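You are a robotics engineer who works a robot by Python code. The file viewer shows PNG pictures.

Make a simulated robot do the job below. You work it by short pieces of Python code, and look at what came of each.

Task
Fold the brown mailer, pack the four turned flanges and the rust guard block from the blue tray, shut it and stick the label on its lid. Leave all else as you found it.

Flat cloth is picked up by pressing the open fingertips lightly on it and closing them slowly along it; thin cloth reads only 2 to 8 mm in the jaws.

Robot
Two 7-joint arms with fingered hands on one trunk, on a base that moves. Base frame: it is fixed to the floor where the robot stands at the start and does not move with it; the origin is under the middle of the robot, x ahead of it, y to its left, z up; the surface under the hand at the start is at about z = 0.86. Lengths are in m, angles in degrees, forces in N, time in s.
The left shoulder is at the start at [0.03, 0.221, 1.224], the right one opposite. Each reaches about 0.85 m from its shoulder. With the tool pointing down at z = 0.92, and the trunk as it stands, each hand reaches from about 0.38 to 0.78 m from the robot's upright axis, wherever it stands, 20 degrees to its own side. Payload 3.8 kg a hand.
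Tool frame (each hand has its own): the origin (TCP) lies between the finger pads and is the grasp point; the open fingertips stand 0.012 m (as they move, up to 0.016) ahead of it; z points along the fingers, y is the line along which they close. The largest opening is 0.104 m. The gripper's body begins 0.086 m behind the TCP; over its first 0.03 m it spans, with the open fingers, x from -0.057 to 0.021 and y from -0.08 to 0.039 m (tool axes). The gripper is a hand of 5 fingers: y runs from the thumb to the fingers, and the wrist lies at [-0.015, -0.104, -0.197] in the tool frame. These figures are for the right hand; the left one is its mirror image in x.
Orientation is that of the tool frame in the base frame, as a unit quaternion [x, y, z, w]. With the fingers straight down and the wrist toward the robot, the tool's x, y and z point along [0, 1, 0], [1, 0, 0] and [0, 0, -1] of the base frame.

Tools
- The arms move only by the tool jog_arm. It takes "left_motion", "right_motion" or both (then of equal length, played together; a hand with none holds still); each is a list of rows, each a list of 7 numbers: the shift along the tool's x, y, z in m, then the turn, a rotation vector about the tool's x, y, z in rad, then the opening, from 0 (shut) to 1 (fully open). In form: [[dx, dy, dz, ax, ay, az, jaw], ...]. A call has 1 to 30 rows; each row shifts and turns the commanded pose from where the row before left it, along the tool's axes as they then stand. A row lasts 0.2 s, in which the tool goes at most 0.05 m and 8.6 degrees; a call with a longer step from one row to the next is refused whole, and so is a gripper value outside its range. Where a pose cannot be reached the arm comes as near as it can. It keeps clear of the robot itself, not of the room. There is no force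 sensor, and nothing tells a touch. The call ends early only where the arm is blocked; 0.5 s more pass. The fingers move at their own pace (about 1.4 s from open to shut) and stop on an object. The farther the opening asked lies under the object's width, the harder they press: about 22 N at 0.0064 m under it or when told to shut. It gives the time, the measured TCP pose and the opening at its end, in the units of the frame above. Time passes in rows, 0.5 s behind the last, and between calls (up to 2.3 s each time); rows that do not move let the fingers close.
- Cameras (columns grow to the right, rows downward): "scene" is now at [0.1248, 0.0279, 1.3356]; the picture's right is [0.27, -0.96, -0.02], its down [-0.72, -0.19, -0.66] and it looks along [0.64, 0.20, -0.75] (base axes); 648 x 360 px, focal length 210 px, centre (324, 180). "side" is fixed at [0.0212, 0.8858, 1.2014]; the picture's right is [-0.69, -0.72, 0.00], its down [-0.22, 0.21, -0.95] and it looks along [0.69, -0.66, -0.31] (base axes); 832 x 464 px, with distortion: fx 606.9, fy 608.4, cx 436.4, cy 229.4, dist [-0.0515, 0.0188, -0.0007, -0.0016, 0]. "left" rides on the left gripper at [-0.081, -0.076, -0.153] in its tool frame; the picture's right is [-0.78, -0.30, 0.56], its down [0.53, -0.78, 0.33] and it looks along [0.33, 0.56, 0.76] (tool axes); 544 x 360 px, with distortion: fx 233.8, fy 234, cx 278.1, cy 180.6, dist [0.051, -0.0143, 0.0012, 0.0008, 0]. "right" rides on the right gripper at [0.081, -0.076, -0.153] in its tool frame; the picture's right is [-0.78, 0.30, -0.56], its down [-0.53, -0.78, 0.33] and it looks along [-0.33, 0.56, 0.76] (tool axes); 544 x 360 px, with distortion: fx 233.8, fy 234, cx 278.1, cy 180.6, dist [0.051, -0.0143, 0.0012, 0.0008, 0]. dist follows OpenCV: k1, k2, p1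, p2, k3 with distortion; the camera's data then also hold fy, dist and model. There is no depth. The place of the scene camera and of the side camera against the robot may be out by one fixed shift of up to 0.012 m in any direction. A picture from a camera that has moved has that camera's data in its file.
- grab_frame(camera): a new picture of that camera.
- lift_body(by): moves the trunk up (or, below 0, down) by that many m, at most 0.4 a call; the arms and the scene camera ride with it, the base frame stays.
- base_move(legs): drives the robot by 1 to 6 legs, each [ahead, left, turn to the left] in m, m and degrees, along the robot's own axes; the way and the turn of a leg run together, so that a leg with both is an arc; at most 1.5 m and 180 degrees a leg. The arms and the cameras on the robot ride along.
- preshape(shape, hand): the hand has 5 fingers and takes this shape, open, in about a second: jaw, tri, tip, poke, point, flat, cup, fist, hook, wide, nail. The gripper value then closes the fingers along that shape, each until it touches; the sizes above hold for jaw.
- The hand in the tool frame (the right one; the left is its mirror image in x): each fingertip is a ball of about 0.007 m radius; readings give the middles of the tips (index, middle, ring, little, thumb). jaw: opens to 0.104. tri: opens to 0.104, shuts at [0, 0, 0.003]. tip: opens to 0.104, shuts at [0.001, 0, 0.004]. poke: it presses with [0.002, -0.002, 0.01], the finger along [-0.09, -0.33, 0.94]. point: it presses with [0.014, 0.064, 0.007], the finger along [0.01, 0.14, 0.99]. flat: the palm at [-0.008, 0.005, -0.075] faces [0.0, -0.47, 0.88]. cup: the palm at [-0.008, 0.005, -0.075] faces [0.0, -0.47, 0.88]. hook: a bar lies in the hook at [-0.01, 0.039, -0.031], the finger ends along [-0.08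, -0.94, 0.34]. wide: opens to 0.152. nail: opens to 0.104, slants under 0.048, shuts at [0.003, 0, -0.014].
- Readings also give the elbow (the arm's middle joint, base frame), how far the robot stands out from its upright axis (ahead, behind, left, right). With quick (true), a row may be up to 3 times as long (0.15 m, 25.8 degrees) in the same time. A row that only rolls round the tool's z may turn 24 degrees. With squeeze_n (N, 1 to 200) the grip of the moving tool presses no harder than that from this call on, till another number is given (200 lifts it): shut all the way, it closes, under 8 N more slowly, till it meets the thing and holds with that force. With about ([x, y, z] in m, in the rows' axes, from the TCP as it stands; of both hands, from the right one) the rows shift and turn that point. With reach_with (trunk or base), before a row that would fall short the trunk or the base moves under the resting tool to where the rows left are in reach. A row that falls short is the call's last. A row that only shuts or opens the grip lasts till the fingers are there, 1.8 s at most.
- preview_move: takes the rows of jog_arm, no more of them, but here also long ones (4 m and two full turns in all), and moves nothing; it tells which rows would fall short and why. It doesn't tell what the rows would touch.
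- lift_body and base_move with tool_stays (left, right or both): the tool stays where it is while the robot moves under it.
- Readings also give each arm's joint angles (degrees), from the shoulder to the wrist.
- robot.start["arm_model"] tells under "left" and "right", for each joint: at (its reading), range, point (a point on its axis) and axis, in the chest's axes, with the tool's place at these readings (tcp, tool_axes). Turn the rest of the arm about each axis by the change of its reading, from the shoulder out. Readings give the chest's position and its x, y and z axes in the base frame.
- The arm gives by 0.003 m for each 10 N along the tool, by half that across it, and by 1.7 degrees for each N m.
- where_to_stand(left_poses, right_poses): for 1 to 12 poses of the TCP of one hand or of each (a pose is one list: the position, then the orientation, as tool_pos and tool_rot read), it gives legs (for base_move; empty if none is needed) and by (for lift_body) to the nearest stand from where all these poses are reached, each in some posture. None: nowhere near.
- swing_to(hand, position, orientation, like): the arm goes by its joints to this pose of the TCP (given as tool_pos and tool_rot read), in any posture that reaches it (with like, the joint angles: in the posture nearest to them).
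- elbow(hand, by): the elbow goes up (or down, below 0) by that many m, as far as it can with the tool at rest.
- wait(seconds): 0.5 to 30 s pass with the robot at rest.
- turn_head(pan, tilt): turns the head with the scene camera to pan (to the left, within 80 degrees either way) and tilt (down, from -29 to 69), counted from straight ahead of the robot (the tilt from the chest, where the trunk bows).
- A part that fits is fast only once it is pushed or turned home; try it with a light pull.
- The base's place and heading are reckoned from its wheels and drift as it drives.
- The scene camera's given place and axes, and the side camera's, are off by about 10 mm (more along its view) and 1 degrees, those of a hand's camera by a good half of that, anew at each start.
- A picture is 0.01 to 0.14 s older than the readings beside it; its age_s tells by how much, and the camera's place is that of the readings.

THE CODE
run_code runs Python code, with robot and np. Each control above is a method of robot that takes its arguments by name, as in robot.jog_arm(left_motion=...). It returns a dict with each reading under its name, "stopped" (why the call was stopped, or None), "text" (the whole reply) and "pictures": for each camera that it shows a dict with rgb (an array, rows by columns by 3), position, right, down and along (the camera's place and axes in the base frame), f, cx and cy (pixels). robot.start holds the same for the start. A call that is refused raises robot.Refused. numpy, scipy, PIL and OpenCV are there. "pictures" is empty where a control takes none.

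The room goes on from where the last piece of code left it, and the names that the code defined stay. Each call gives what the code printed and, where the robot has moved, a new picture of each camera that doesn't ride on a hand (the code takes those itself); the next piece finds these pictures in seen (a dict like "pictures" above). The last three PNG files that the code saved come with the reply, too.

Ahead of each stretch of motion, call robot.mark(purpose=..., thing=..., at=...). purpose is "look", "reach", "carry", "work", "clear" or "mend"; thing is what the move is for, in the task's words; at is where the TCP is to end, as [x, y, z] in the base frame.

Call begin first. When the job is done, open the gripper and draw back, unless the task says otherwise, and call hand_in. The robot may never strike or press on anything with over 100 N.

Request:
begin()

```text
The code runs in /workdir/runs/start0.
t: 0.0
left_tool_pos: [0.4097, 0.358, 1.0428]
left_tool_rot: [0.707, 0.707, 0.0, 0.0]
left_grip_width: 0.1036
left_shape: jaw
left_fingertips: [[-0.0059, 0.0583, 0.0023], [0.0108, 0.059, 0.0039], [0.029, 0.06, 0.0005], [0.043, 0.0575, -0.0193], [-0.0003, -0.0589, 0.0014]]
left_joint angles: [5.8, 45.2, 22.1, 130.6, 49.6, -97.9, 15.2]
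left_elbow: [0.0637, 0.4363, 1.028]
right_tool_pos: [0.4586, -0.0756, 1.041]
right_tool_rot: [0.707, 0.707, 0.0, 0.0]
right_grip_width: 0.1035
right_shape: jaw
right_fingertips: [[0.0057, 0.0583, 0.0022], [-0.0112, 0.0591, 0.0035], [-0.0284, 0.0588, 0.0001], [-0.0433, 0.0564, -0.0194], [-0.0003, -0.059, 0.0017]]
right_joint angles: [34.1, 4.3, -25.9, 122.9, 1.0, -114.9, 26.6]
right_elbow: [0.2001, -0.23, 0.9831]
trunk travel left (down, up): [-0.297, 0.159]
robot x, y, heading: [0.0024, -0.0018, -0.0]
stands out: [0.535, 0.316, 0.511, 0.3]
chest position: [-0.0101, 0.0002, 1.2268]
chest axes: [[0.9977, 0.0, -0.0682], [0.0, 1.0, -0.0001], [0.0682, 0.0001, 0.9977]]
head pan, tilt: [16.0, 44.6]
at 0 s; pictures: scene, side
```

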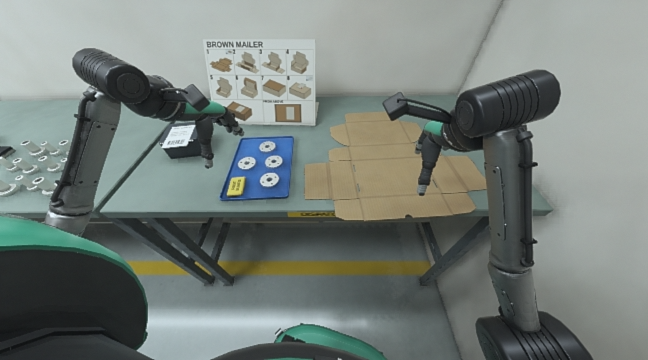

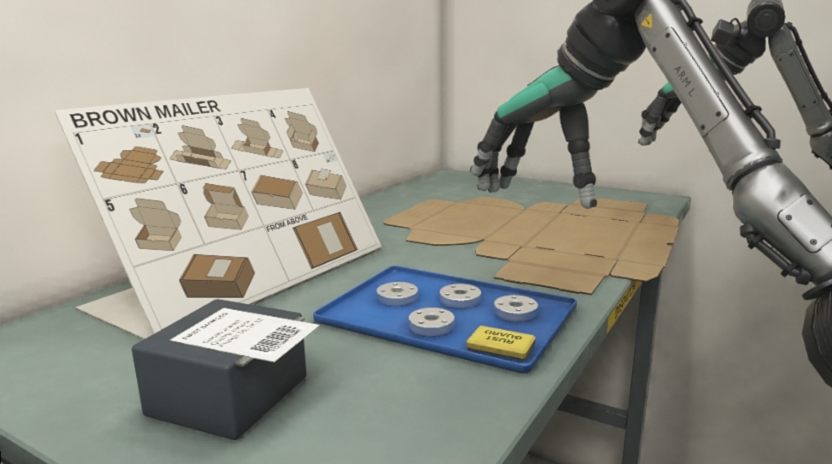

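```python
import numpy as np, cv2, json
from PIL import Image
print(robot.start.keys())
print(robot.start['arm_model'])
pics = {}
for c in ['scene','side','left','right']:
    r = robot.grab_frame(camera=c)
    pics[c] = r['pictures'][c]
    print(c, {k:v for k,v in pics[c].items() if k!='rgb'})
def save(name, rgb, box=None, s=3):
    im = Image.fromarray(rgb)
    if box: im = im.crop(box)
    im = im.resize((int(im.width*s), int(im.height*s)), Image.LANCZOS)
    im.save(name)
save('card.png', pics['side']['rgb'], (40,70,400,340), 4)
save('l.png', pics['left']['rgb'], None, 2)
save('r.png', pics['right']['rgb'], None, 2)
```

```text
dict_keys(['stopped', 'text', 't', 'left_tool_pos', 'left_tool_rot', 'left_grip_width', 'left_shape', 'left_fingertips', 'left_joint angles', 'left_elbow', 'right_tool_pos', 'right_tool_rot', 'right_grip_width', 'right_shape', 'right_fingertips', 'right_joint angles', 'right_elbow', 'trunk travel left (down, up)', 'robot x, y, heading', 'stands out', 'chest position', 'chest axes', 'head pan, tilt', 'pictures', 'arm_model'])
{'left': {'at': [5.83, 45.18, 22.12, 130.61, 49.59, -97.9, 15.23], 'range': [[-66.0, 170.0], [-23.0, 147.0], [-147.0, 147.0], [2.0, 144.0], [-164.0, 164.0], [-115.0, 115.0], [-172.0, 172.0]], 'point': [[0.0398, 0.152, 0.0003], [0.0398, 0.221, 0.0003], [0.0461, 0.2831, -0.0612], [0.0872, 0.436, -0.1939], [0.1724, 0.4297, -0.1261], [0.3134, 0.3717, 0.0367], [0.3494, 0.3717, -0.0049]], 'axis': [[0.0, -1.0, -0.0001], [0.9948, 0.0, 0.1017], [-0.0717, -0.7093, 0.7012], [0.4415, -0.653, -0.6154], [-0.6323, 0.2602, -0.7297], [-0.1986, -0.9649, -0.1721], [-0.6549, 0.0, 0.7557]], 'slides': [False, False, False, False, False, False, False], 'tcp': [0.431, 0.3567, -0.153], 'tool_axes': [[0.0, 1.0, 0.0], [0.9977, 0.0, 0.0682], [0.0682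, 0.0, -0.9977]]}, 'right': {'at': [34.09, 4.3, -25.93, 122.86, 0.96, -114.85, 26.64], 'range': [[-66.0, 170.0], [-23.0, 147.0], [-147.0, 147.0], [2.0, 144.0], [-164.0, 164.0], [-115.0, 115.0], [-172.0, 172.0]], 'point': [[0.0398, -0.1522, 0.0002], [0.0398, -0.2212, 0.0002], [0.0888, -0.2278, -0.0721], [0.2256, -0.2302, -0.2268], [0.2872, -0.1824, -0.1506], [0.3625, -0.0916, 0.0387], [0.3985, -0.0916, -0.0028]], 'axis': [[0.0, -1.0, -0.0001], [-0.8281, 0.0, -0.5606], [0.559, -0.0749, -0.8258], [0.3243, -0.8969, 0.3009], [0.3377, 0.4068, 0.8488], [0.339, -0.8938, 0.2936], [0.6549, 0.0001, -0.7557]], 'slides': [False, False, False, False, False, False, False], 'tcp': [0.4801, -0.0766, -0.1509], 'tool_axes': [[-0.0001, 1.0, 0.0001], [0.9977, 0.0001, 0.0682], [0.0682, 0.0001, -0.9977]]}}
scene {'position': array([0.1248, 0.0279, 1.3356]), 'right': array([ 0.2744, -0.9614, -0.0187]), 'down': array([-0.7216, -0.1931, -0.6648]), 'along': array([ 0.6356,  0.1959, -0.7467]), 'f': 209.5, 'cx': 324.0, 'cy': 180.0, 'age_s': 0.054}
side {'position': array([0.0212, 0.8858, 1.2014]), 'right': array([-0.6891, -0.7247,  0.    ]), 'down': array([-0.2239,  0.2129, -0.9511]), 'along': array([ 0.6892, -0.6554, -0.309 ]), 'f': 606.9, 'cx': 436.4, 'cy': 229.4, 'fy': 608.4, 'dist': array([-0.0515,  0.0188, -0.0007, -0.0016,  0.    ]), 'model': 'radial', 'age_s': 0.061}
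left {'position': array([0.3326, 0.2763, 1.1977]), 'right': array([-0.2961, -0.7767, -0.5559]), 'down': array([-0.7761,  0.5349, -0.3339]), 'along': array([ 0.5567,  0.3326, -0.7613]), 'f': 233.8, 'cx': 278.1, 'cy': 180.6, 'fy': 234.0, 'dist': array([ 0.051 , -0.0143,  0.0012,  0.0008,  0.    ]), 'model': 'radial', 'age_s': 0.034}
right {'position': array([0.3824, 0.0037, 1.1947]), 'right': array([ 0.2953, -0.776 ,  0.5575]), 'down': array([-0.7767, -0.5347, -0.3328]), 'along': array([ 0.5563, -0.3348, -0.7606]), 'f': 233.8, 'cx': 278.1, 'cy': 180.6, 'fy': 234.0, 'dist': array([ 0.051 , -0.0143,  0.0012,  0.0008,  0.    ]), 'model': 'radial', 'age_s': 0.049}
at 0 s; pictures: card.png, l.png, r.png
```

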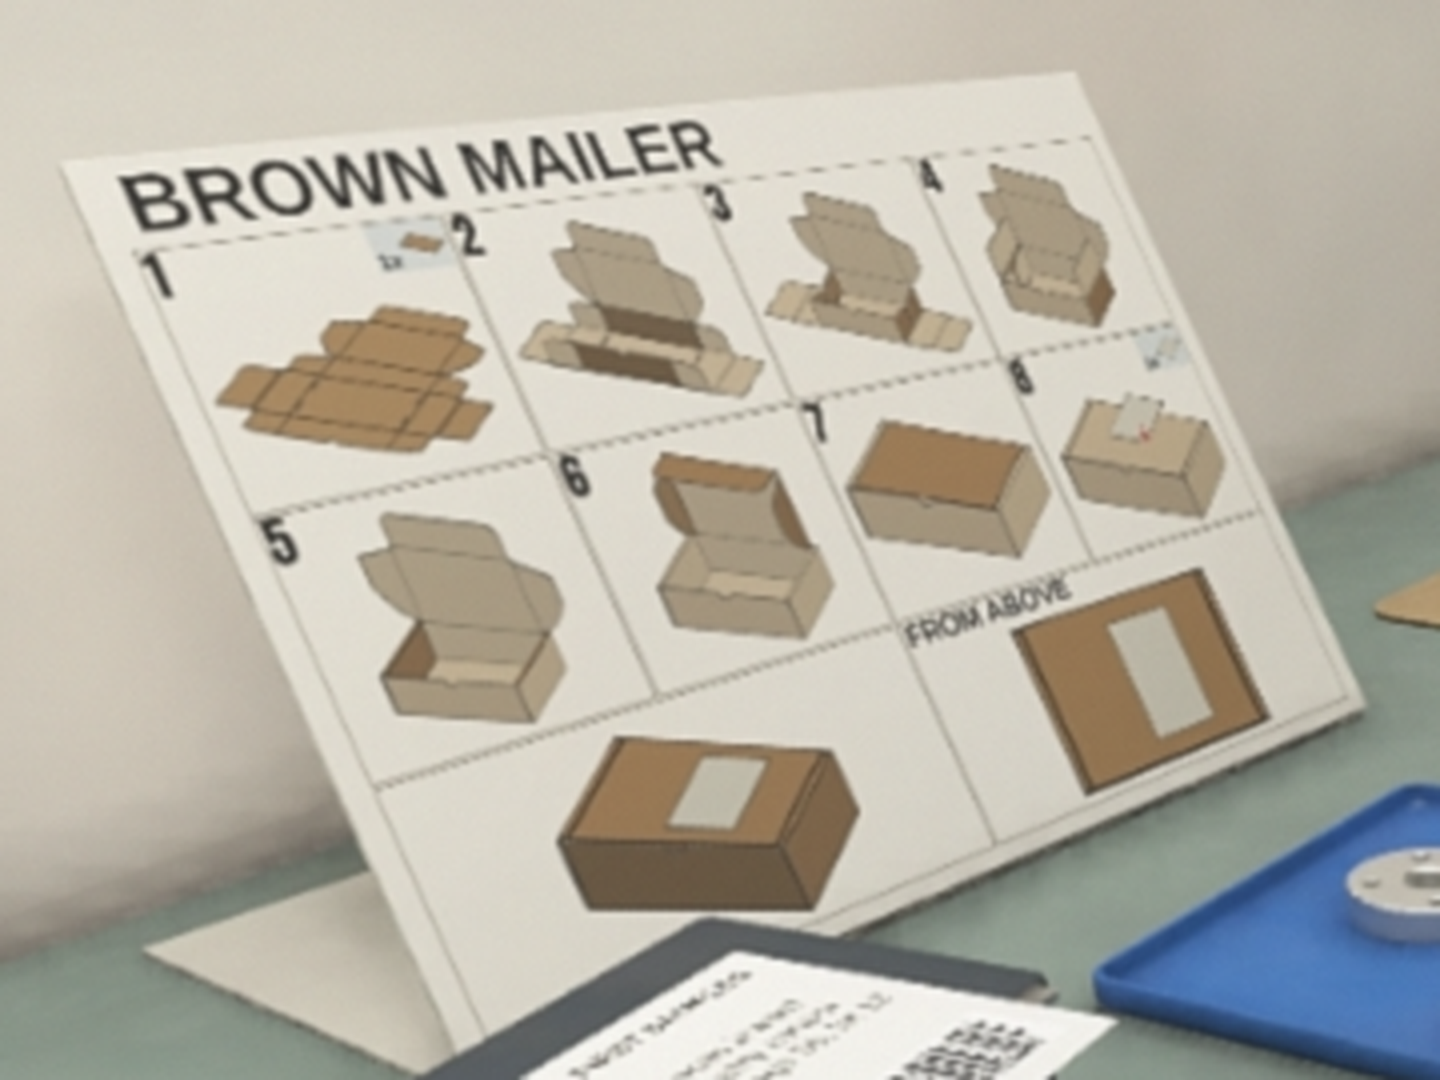

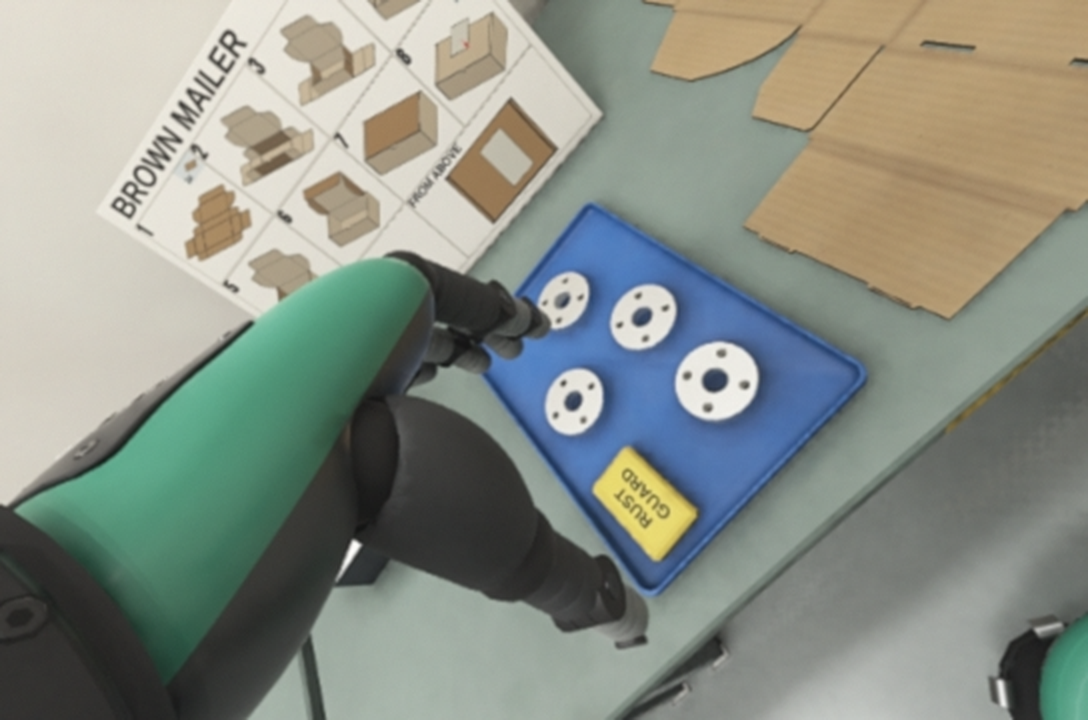

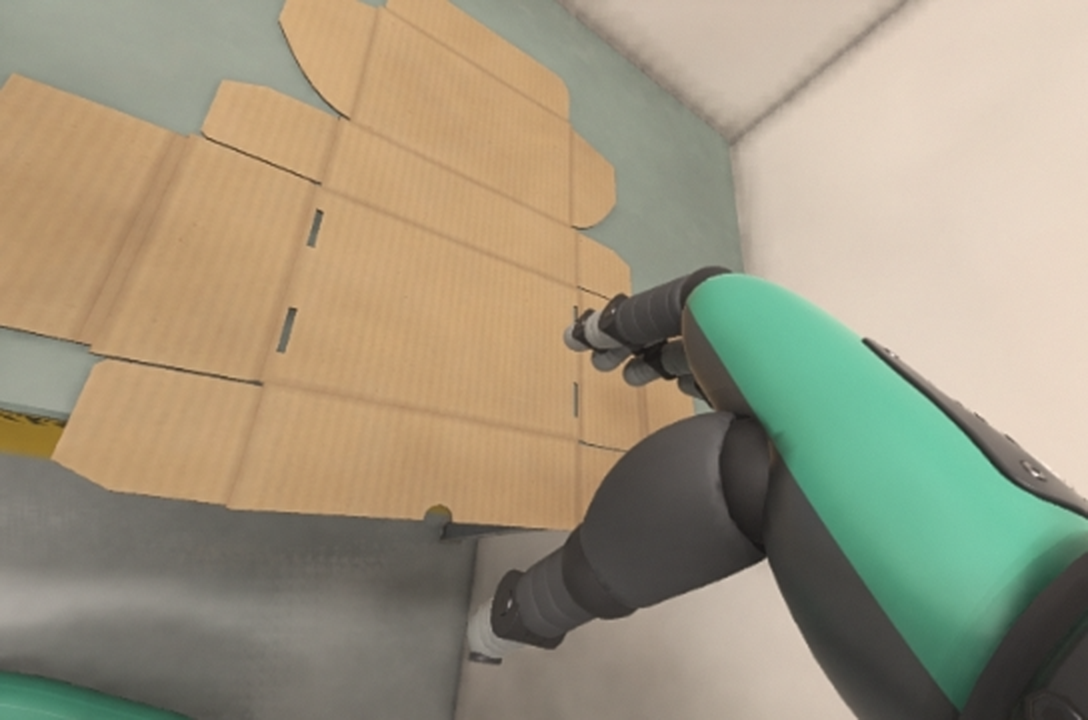

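```python
def Kd(p):
    K = np.array([[p['f'],0,p['cx']],[0,p.get('fy',p['f']),p['cy']],[0,0,1.]])
    d = np.array(p.get('dist',np.zeros(5)),float)
    return K,d
def Rc(p):
    return np.array([p['right'],p['down'],p['along']],float)
def proj(p, P):
    P = np.atleast_2d(np.array(P,float))
    K,d = Kd(p)
    X = (P-np.array(p['position']))@Rc(p).T
    x = X[:,0]/X[:,2]; y = X[:,1]/X[:,2]
    r2 = x*x+y*y
    k1,k2,p1,p2,k3 = d
    rad = 1+k1*r2+k2*r2**2+k3*r2**3
    xd = x*rad+2*p1*x*y+p2*(r2+2*x*x); yd = y*rad+p1*(r2+2*y*y)+2*p2*x*y
    uv = np.stack([K[0,0]*xd+K[0,2],K[1,1]*yd+K[1,2]],1)
    uv[(X[:,2]<0.01)|(r2>3.5)] = -1e4
    return uv
def ray(p, uv):
    K,d = Kd(p)
    n = cv2.undistortPoints(np.array(uv,float).reshape(-1,1,2),K,d).reshape(-1,2)
    v = np.c_[n,np.ones(len(n))]@Rc(p)
    return v/np.linalg.norm(v,axis=1,keepdims=True)
def onz(p, uv, z):
    v = ray(p,uv); o = np.array(p['position'])
    return o+v*((z-o[2])/v[:,2])[:,None]
def tri(obs):
    A = np.zeros((3,3)); b = np.zeros(3)
    for p,uv in obs:
        v = ray(p,uv)[0]; M = np.eye(3)-np.outer(v,v); A+=M; b+=M@np.array(p['position'])
    X = np.linalg.solve(A,b)
    return X, [np.round(proj(p,X)[0]-np.array(uv),1) for p,uv in obs]
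def rect(p, z, xr=(0.3,0.95), yr=(-0.45,0.35), res=0.0006, grid=0.05, name=None):
    xs = np.arange(xr[1],xr[0],-res); ys = np.arange(yr[1],yr[0],-res)
    Y,X = np.meshgrid(ys,xs)
    uv = proj(p, np.c_[X.ravel(),Y.ravel(),np.full(X.size,z)]).astype(np.float32)
    im = cv2.remap(p['rgb'], uv[:,0].reshape(X.shape), uv[:,1].reshape(X.shape), cv2.INTER_CUBIC)
    im = np.ascontiguousarray(im)
    if grid:
        for x in np.arange(np.ceil(xr[0]/grid)*grid, xr[1], grid):
            r = int(round((xr[1]-x)/res)); 
            cv2.putText(im,'%.2f'%x,(2,r-2),0,0.45,(255,0,0),1)
            for y in np.arange(np.ceil(yr[0]/grid)*grid, yr[1], grid):
                c = int(round((yr[1]-y)/res))
                cv2.drawMarker(im,(c,r),(255,0,0),cv2.MARKER_CROSS,7,1)
        for y in np.arange(np.ceil(yr[0]/grid)*grid, yr[1], grid):
            c = int(round((yr[1]-y)/res)); cv2.putText(im,'%.2f'%y,(c-15,14),0,0.45,(255,0,0),1)
    if name: Image.fromarray(im).save(name)
    return im
pics0 = pics
rect(pics['right'],0.862,name='rr.png'); rect(pics['scene'],0.862,name='rs.png'); rect(pics['side'],0.862,name='rd.png');
```

```text
at 0 s; pictures: rr.png, rs.png, rd.png
```

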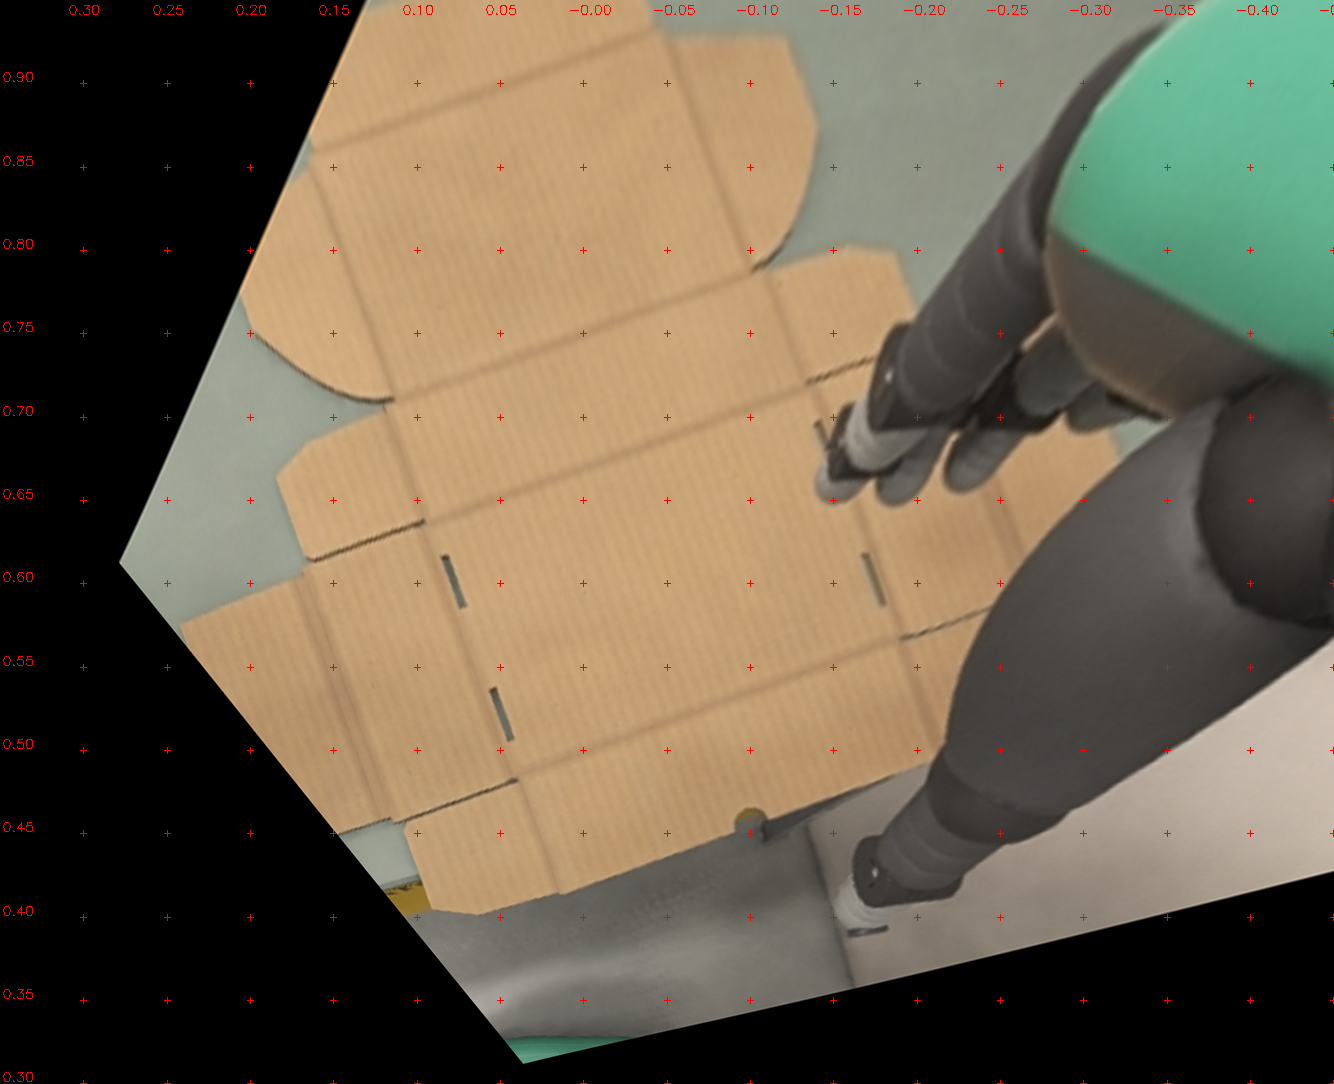

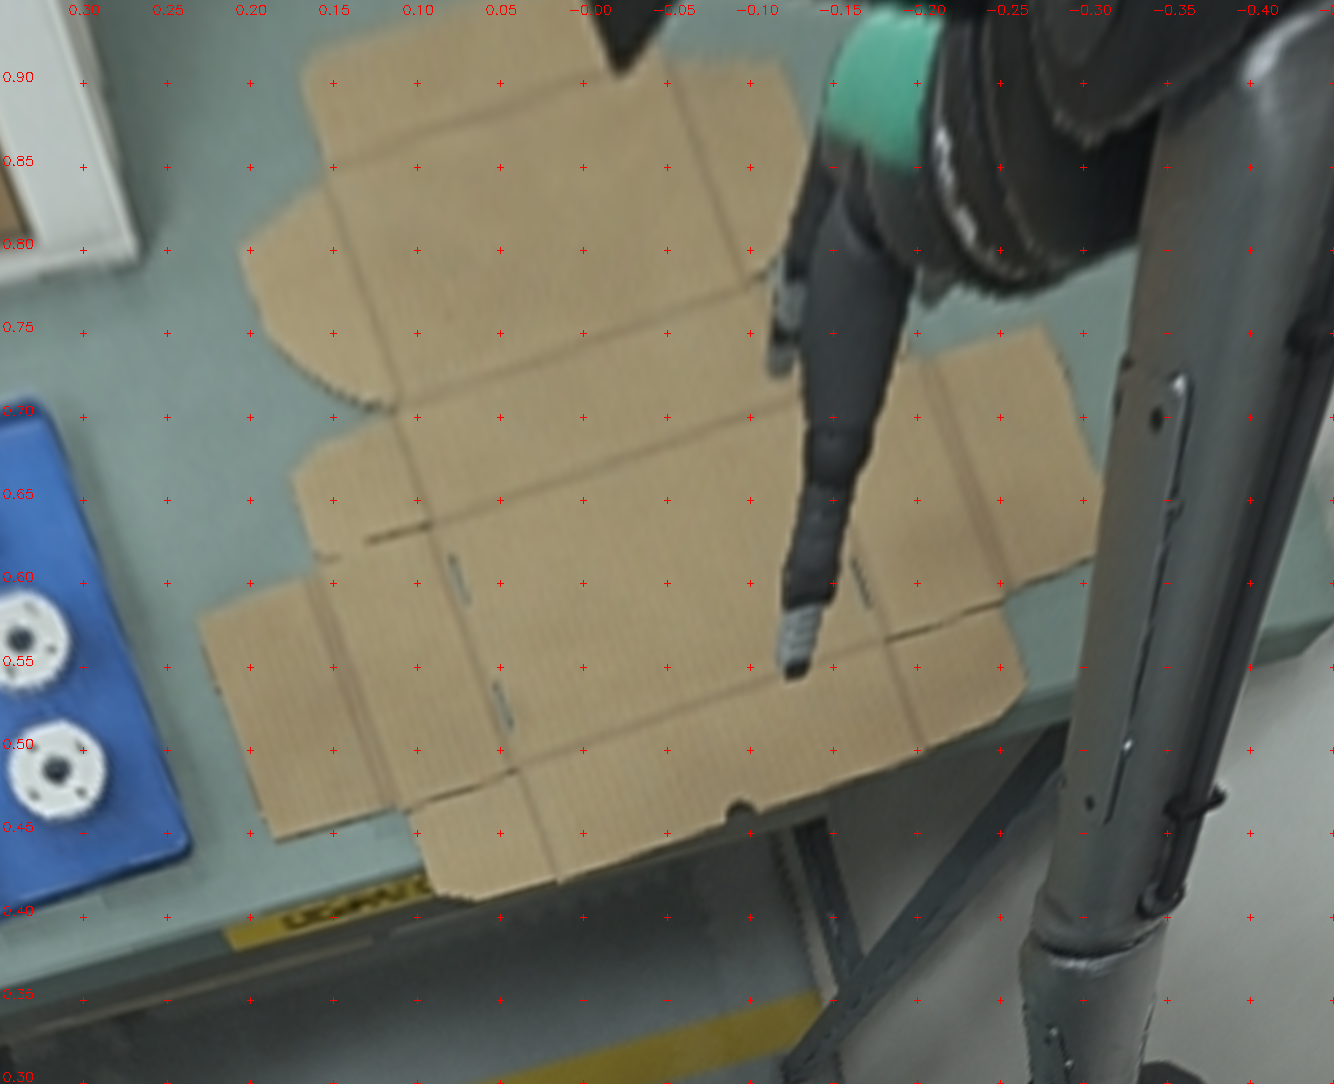

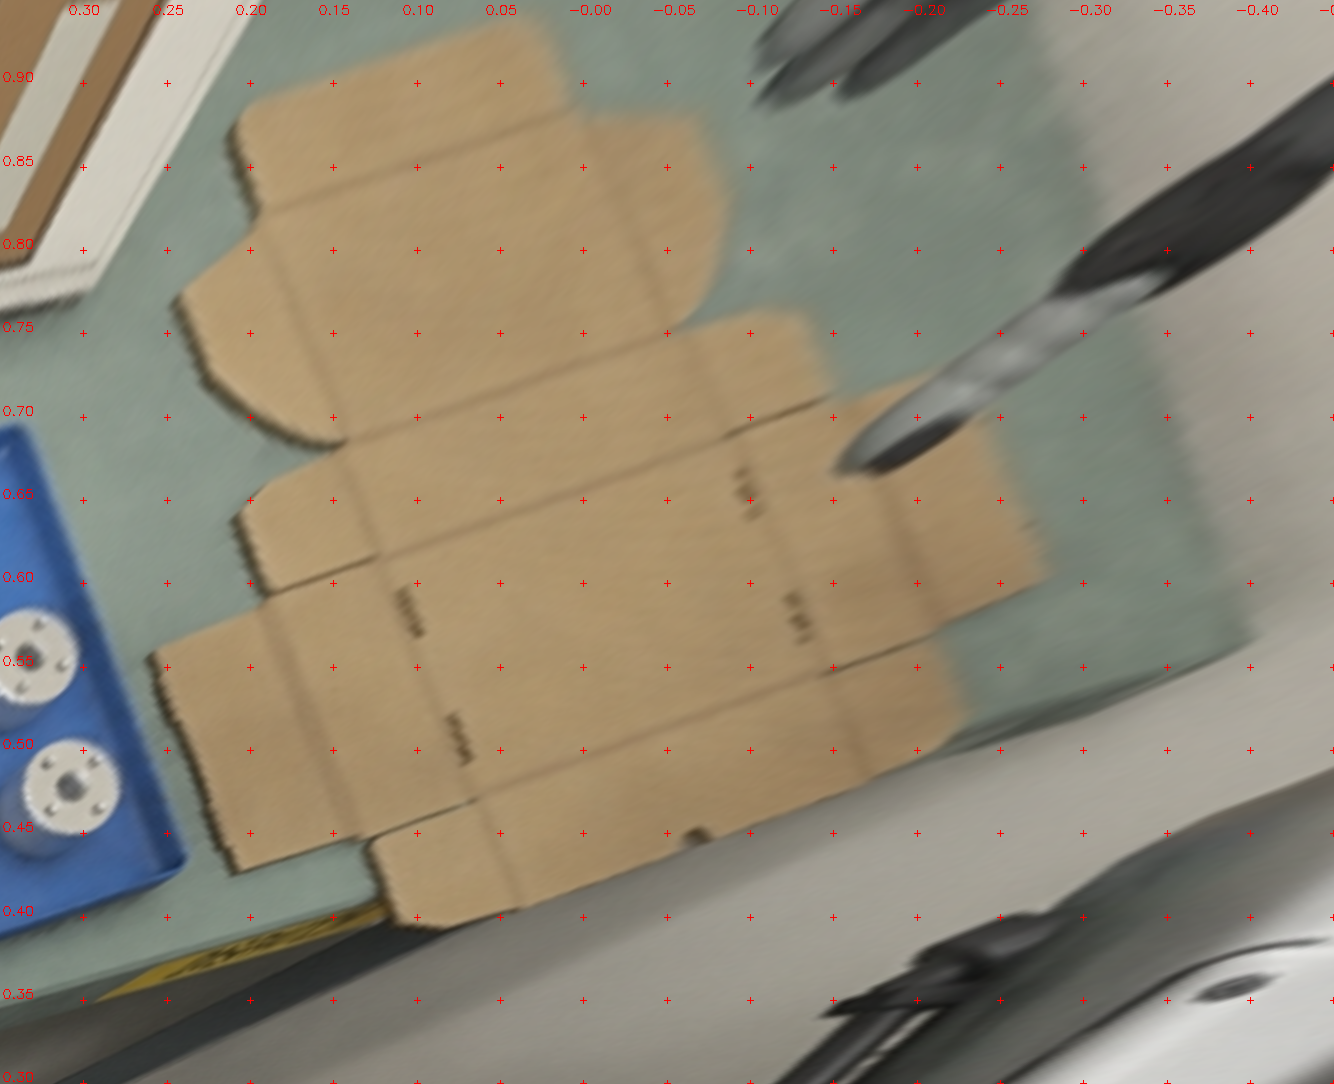

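```python
def avg(c,n=6):
    ims=[]
    for i in range(n):
        p = robot.grab_frame(camera=c)['pictures'][c]; ims.append(p['rgb'].astype(np.float32))
    p = dict(p); p['rgb']=np.clip(np.mean(ims,0)+0.5,0,255).astype(np.uint8); return p
pics = {c:avg(c) for c in ['scene','side','left','right']}
pics0=pics
def zoom(name,p,box,s=4,step=20,pts=None,lines=None):
    rgb = p['rgb']
    x0,y0,x1,y1 = box
    M = np.array([[s,0,-x0*s],[0,s,-y0*s]],float)
    im = cv2.warpAffine(rgb,M,(int((x1-x0)*s),int((y1-y0)*s)),flags=cv2.INTER_CUBIC)
    if step:
        for u in range(int(np.ceil(x0/step)*step),x1,step):
            cv2.line(im,(int((u-x0)*s),0),(int((u-x0)*s),8),(255,0,0),1); cv2.putText(im,str(u),(int((u-x0)*s)-12,20),0,0.4,(255,0,0),1)
        for v in range(int(np.ceil(y0/step)*step),y1,step):
            cv2.line(im,(0,int((v-y0)*s)),(8,int((v-y0)*s)),(255,0,0),1); cv2.putText(im,str(v),(10,int((v-y0)*s)+4),0,0.4,(255,0,0),1)
    if pts is not None:
        for q in proj(p,pts):
            cv2.drawMarker(im,(int(round((q[0]-x0)*s)),int(round((q[1]-y0)*s))),(255,0,255),cv2.MARKER_CROSS,9,1)
    if lines is not None:
        for L in lines:
            L=np.array(L); Q=np.concatenate([np.linspace(L[i],L[i+1],8) for i in range(len(L)-1)])
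            q=proj(p,Q)
            if (q<-5000).any(): continue
            q=((q-[x0,y0])*s*8).round().astype(np.int32)
            cv2.polylines(im,[q],False,(0,60,255),1,cv2.LINE_AA,3)
    Image.fromarray(im).save(name)
zoom('a.png',pics['side'],(370,160,700,310),4.5)
zoom('b.png',pics['left'],(300,0,544,180),6)
zoom('c.png',pics['right'],(0,0,360,280),4)
```

```text
at 0 s; pictures: a.png, b.png, c.png
```

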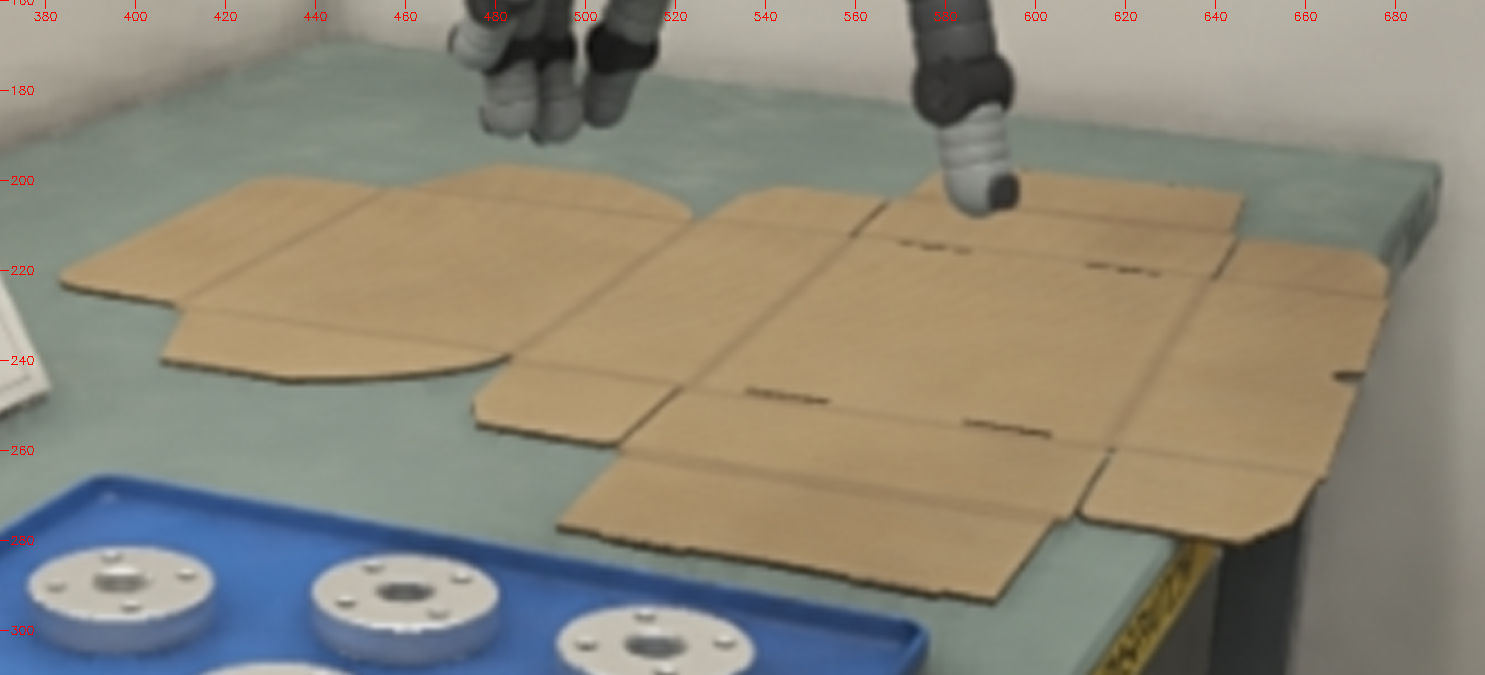

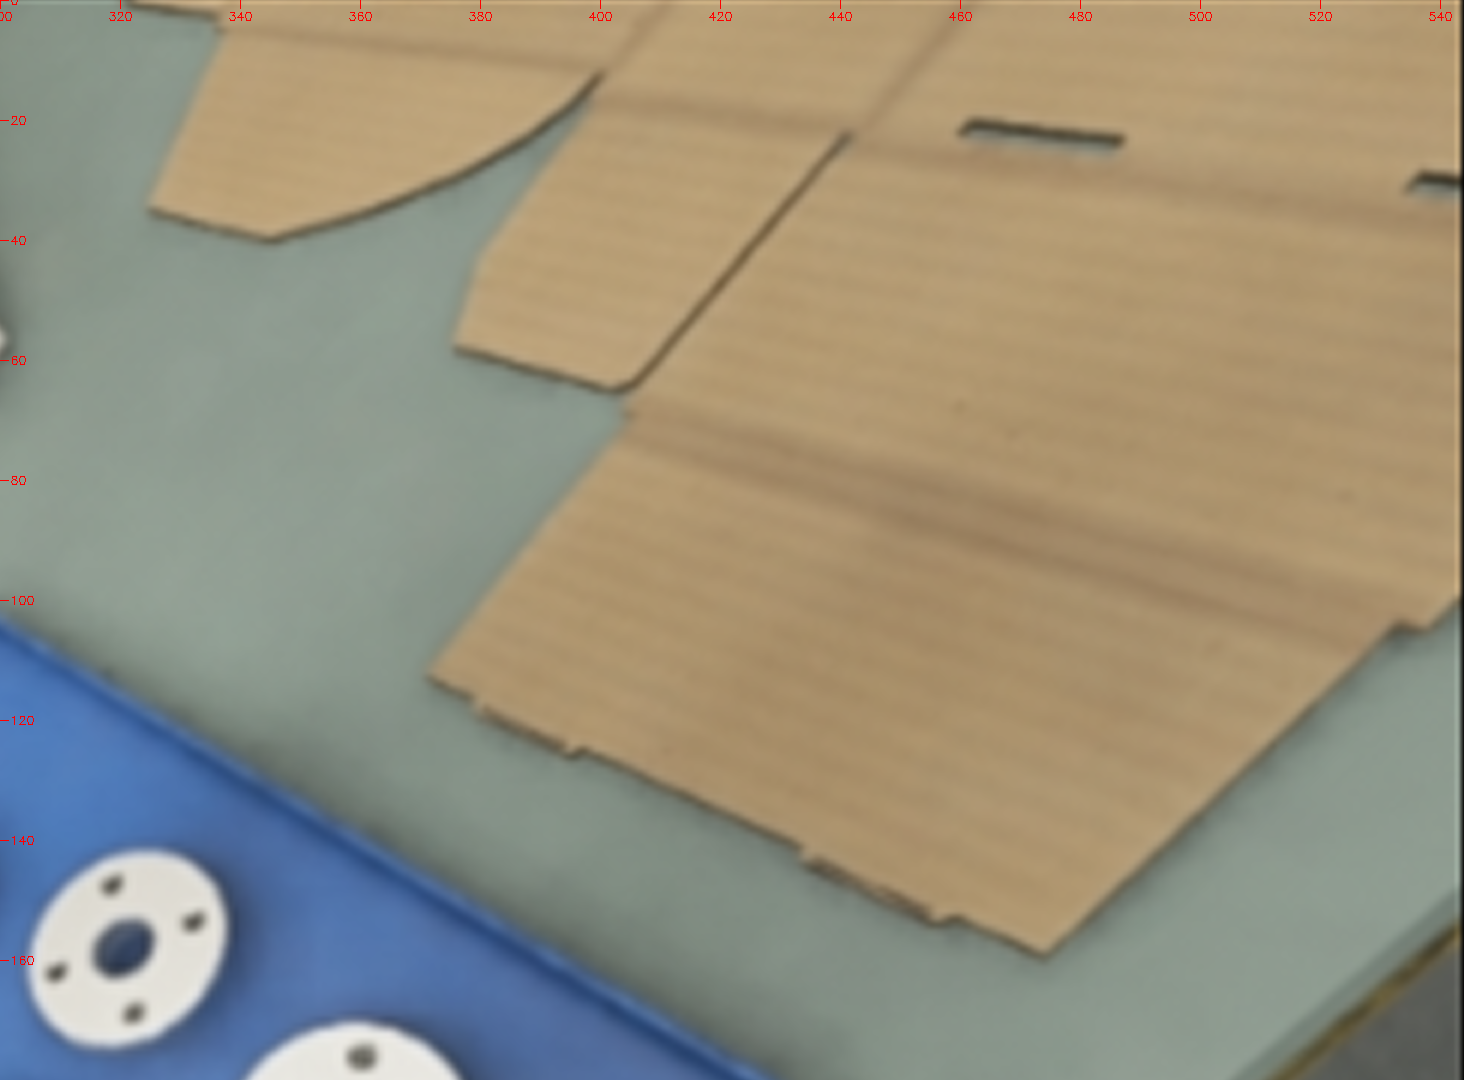

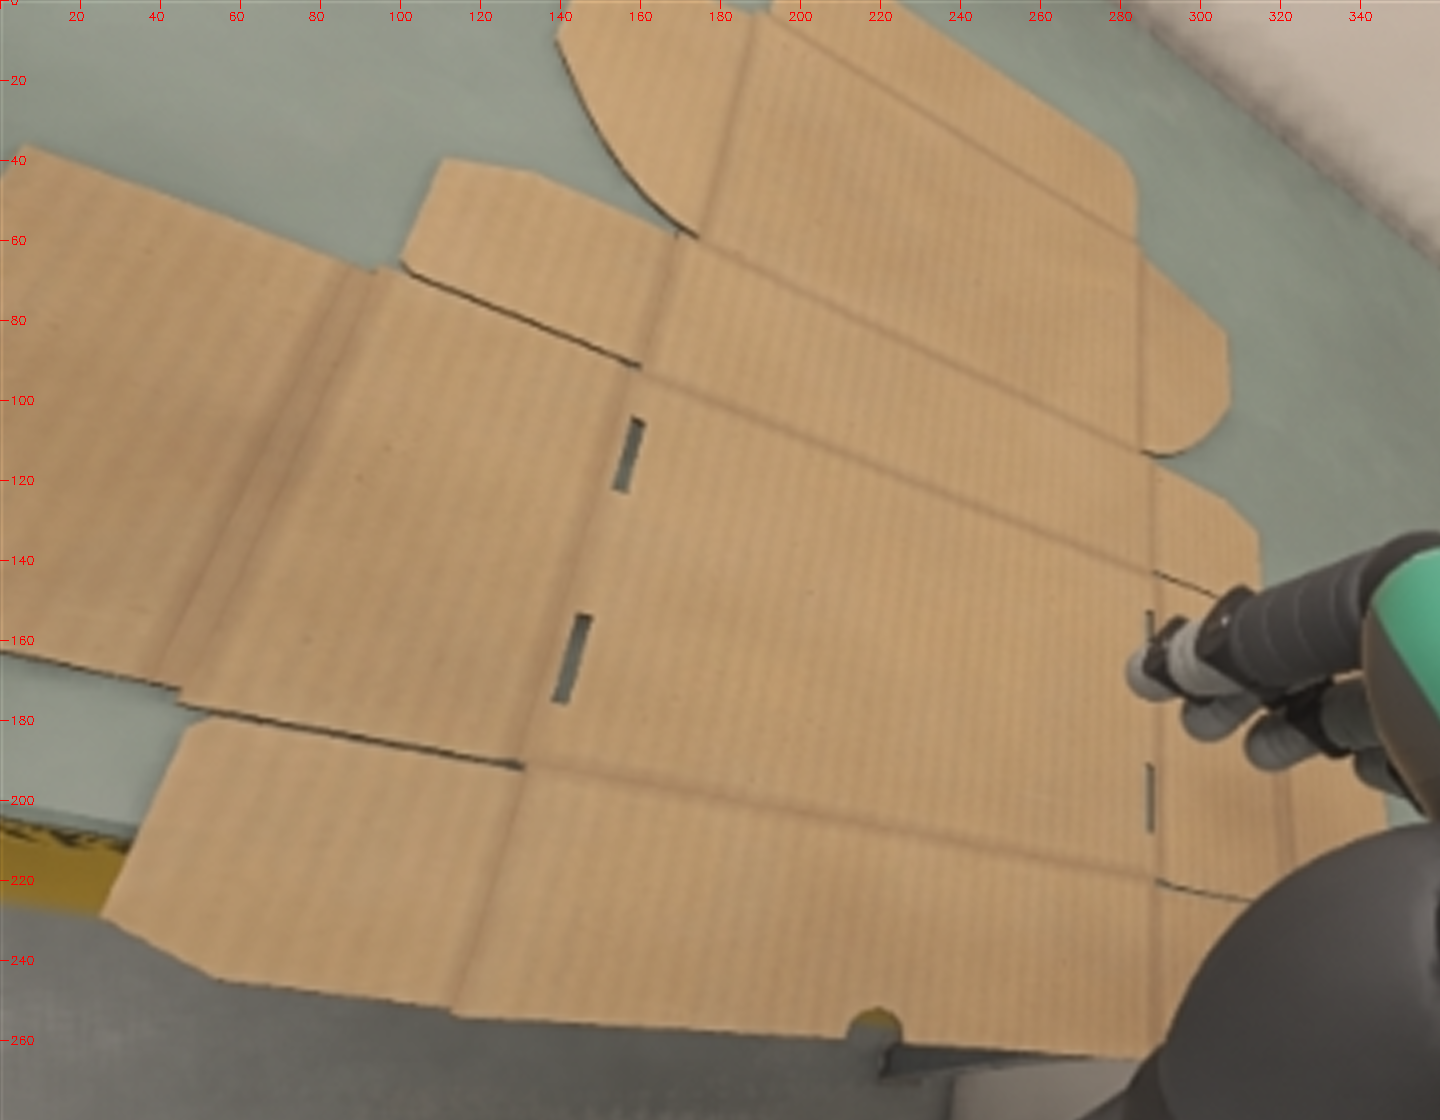

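```python
import time, os
print(os.cpu_count())
from scipy.spatial.transform import Rotation as Rot
S = robot.start
def tips(S,h):
    R = Rot.from_quat(S[h+'_tool_rot']).as_matrix()
    return np.array(S[h+'_tool_pos'])+np.array(S[h+'_fingertips'])@R.T
allt = np.r_[tips(S,'left'),tips(S,'right')]
zoom('a.png',pics['scene'],(290,80,560,240),5.5,pts=allt)
zoom('b.png',pics['scene'],(130,30,330,220),6,pts=allt)
zoom('c.png',pics['side'],(440,0,832,240),3.8,pts=allt)
```

```text
2
at 0 s; pictures: a.png, b.png, c.png
```

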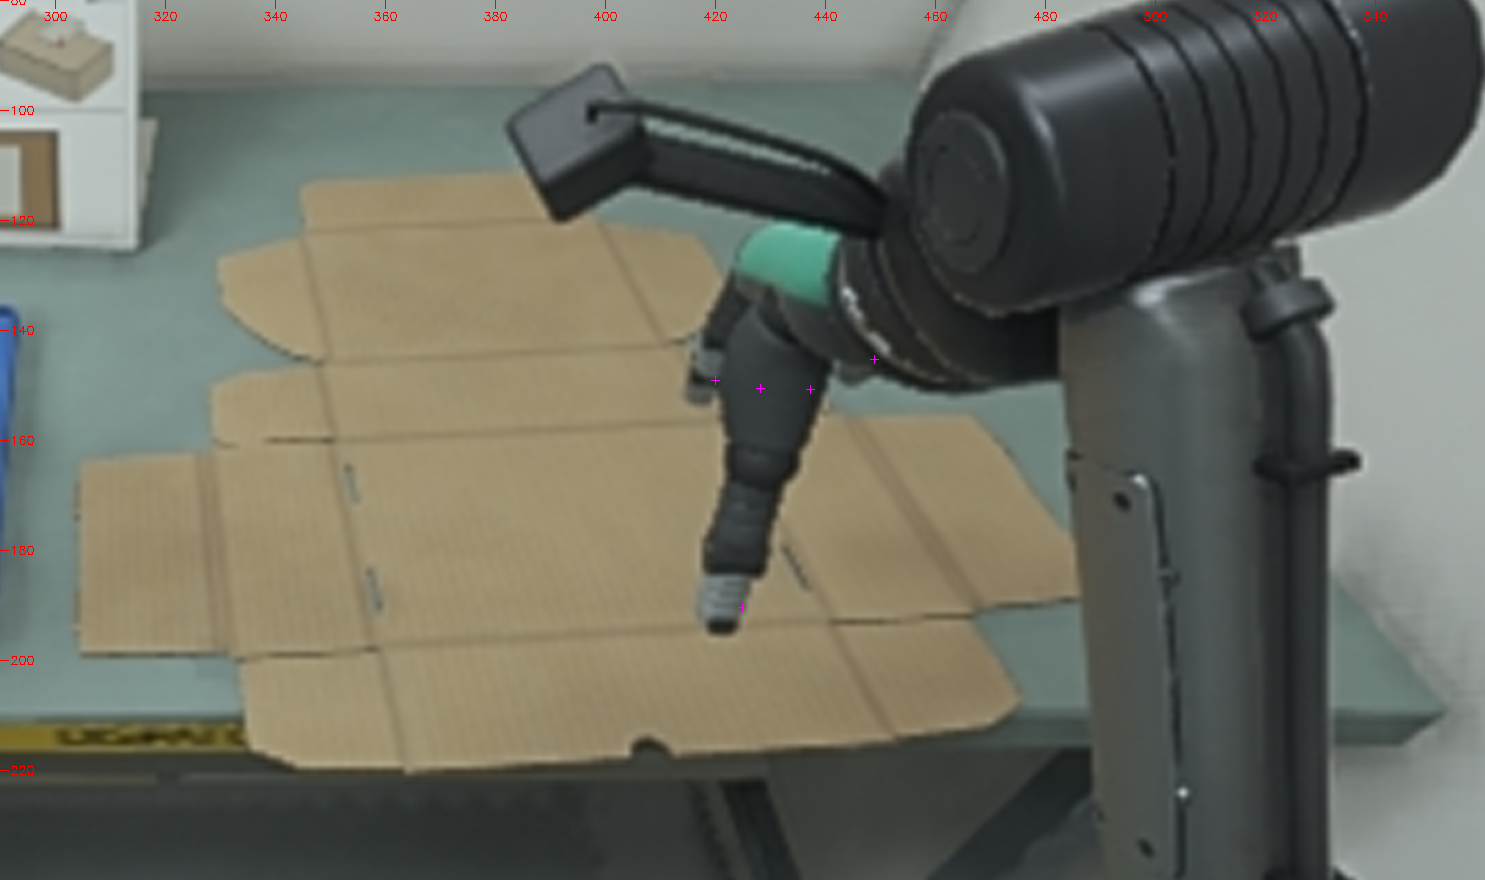

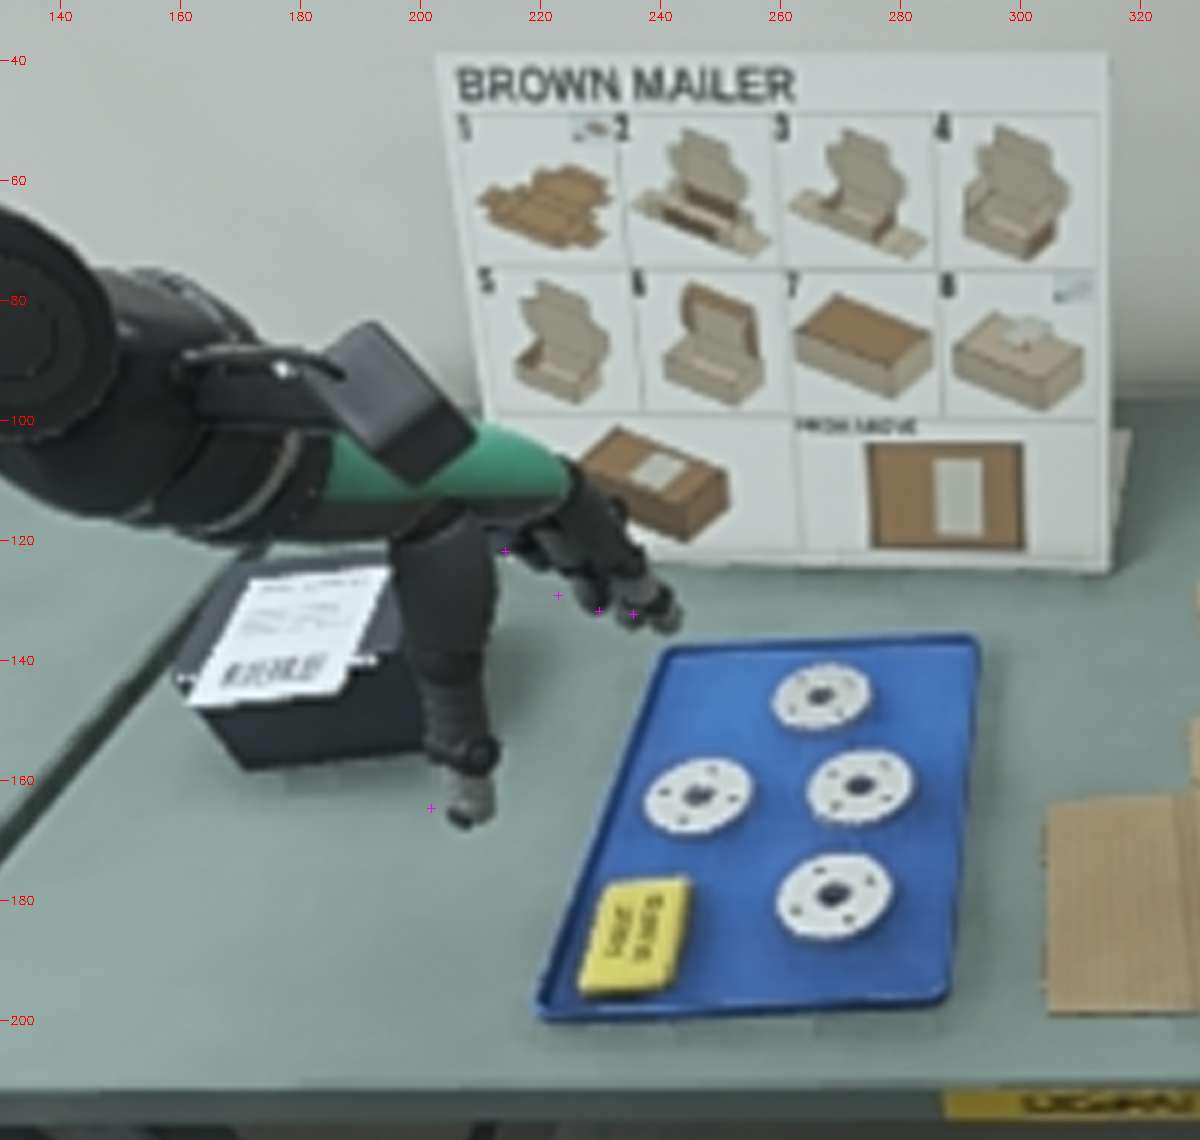

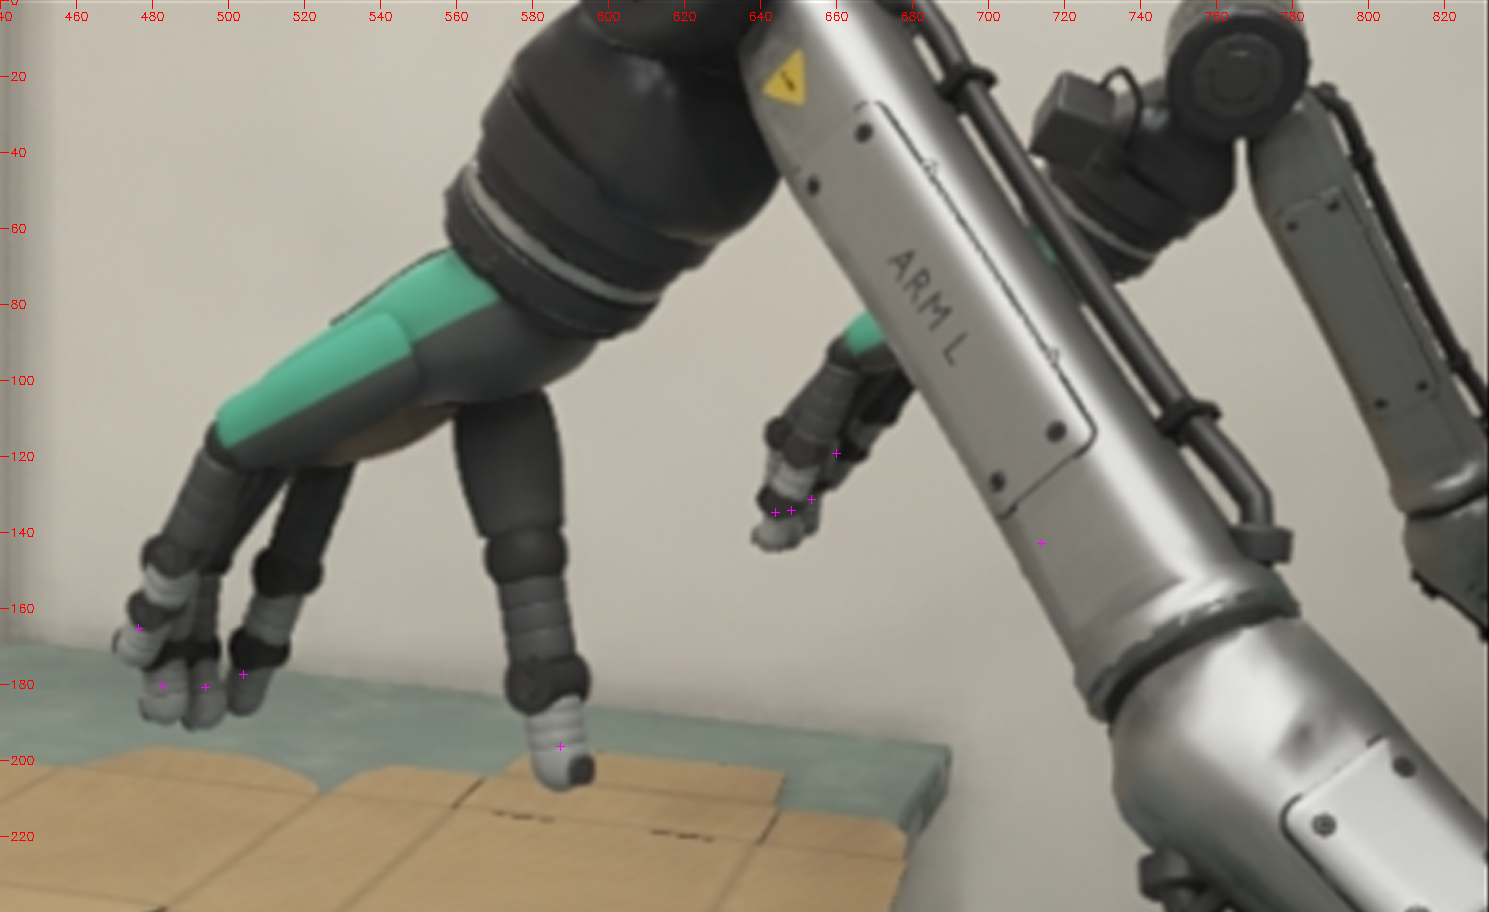

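```python
zoom('a.png',pics['left'],(200,110,400,340),4.5,pts=allt)
zoom('b.png',pics['right'],(210,130,410,345),4.5,pts=allt)
zoom('c.png',pics['side'],(120,240,600,450),3,pts=allt)
```

```text
at 0 s; pictures: a.png, b.png, c.png
```

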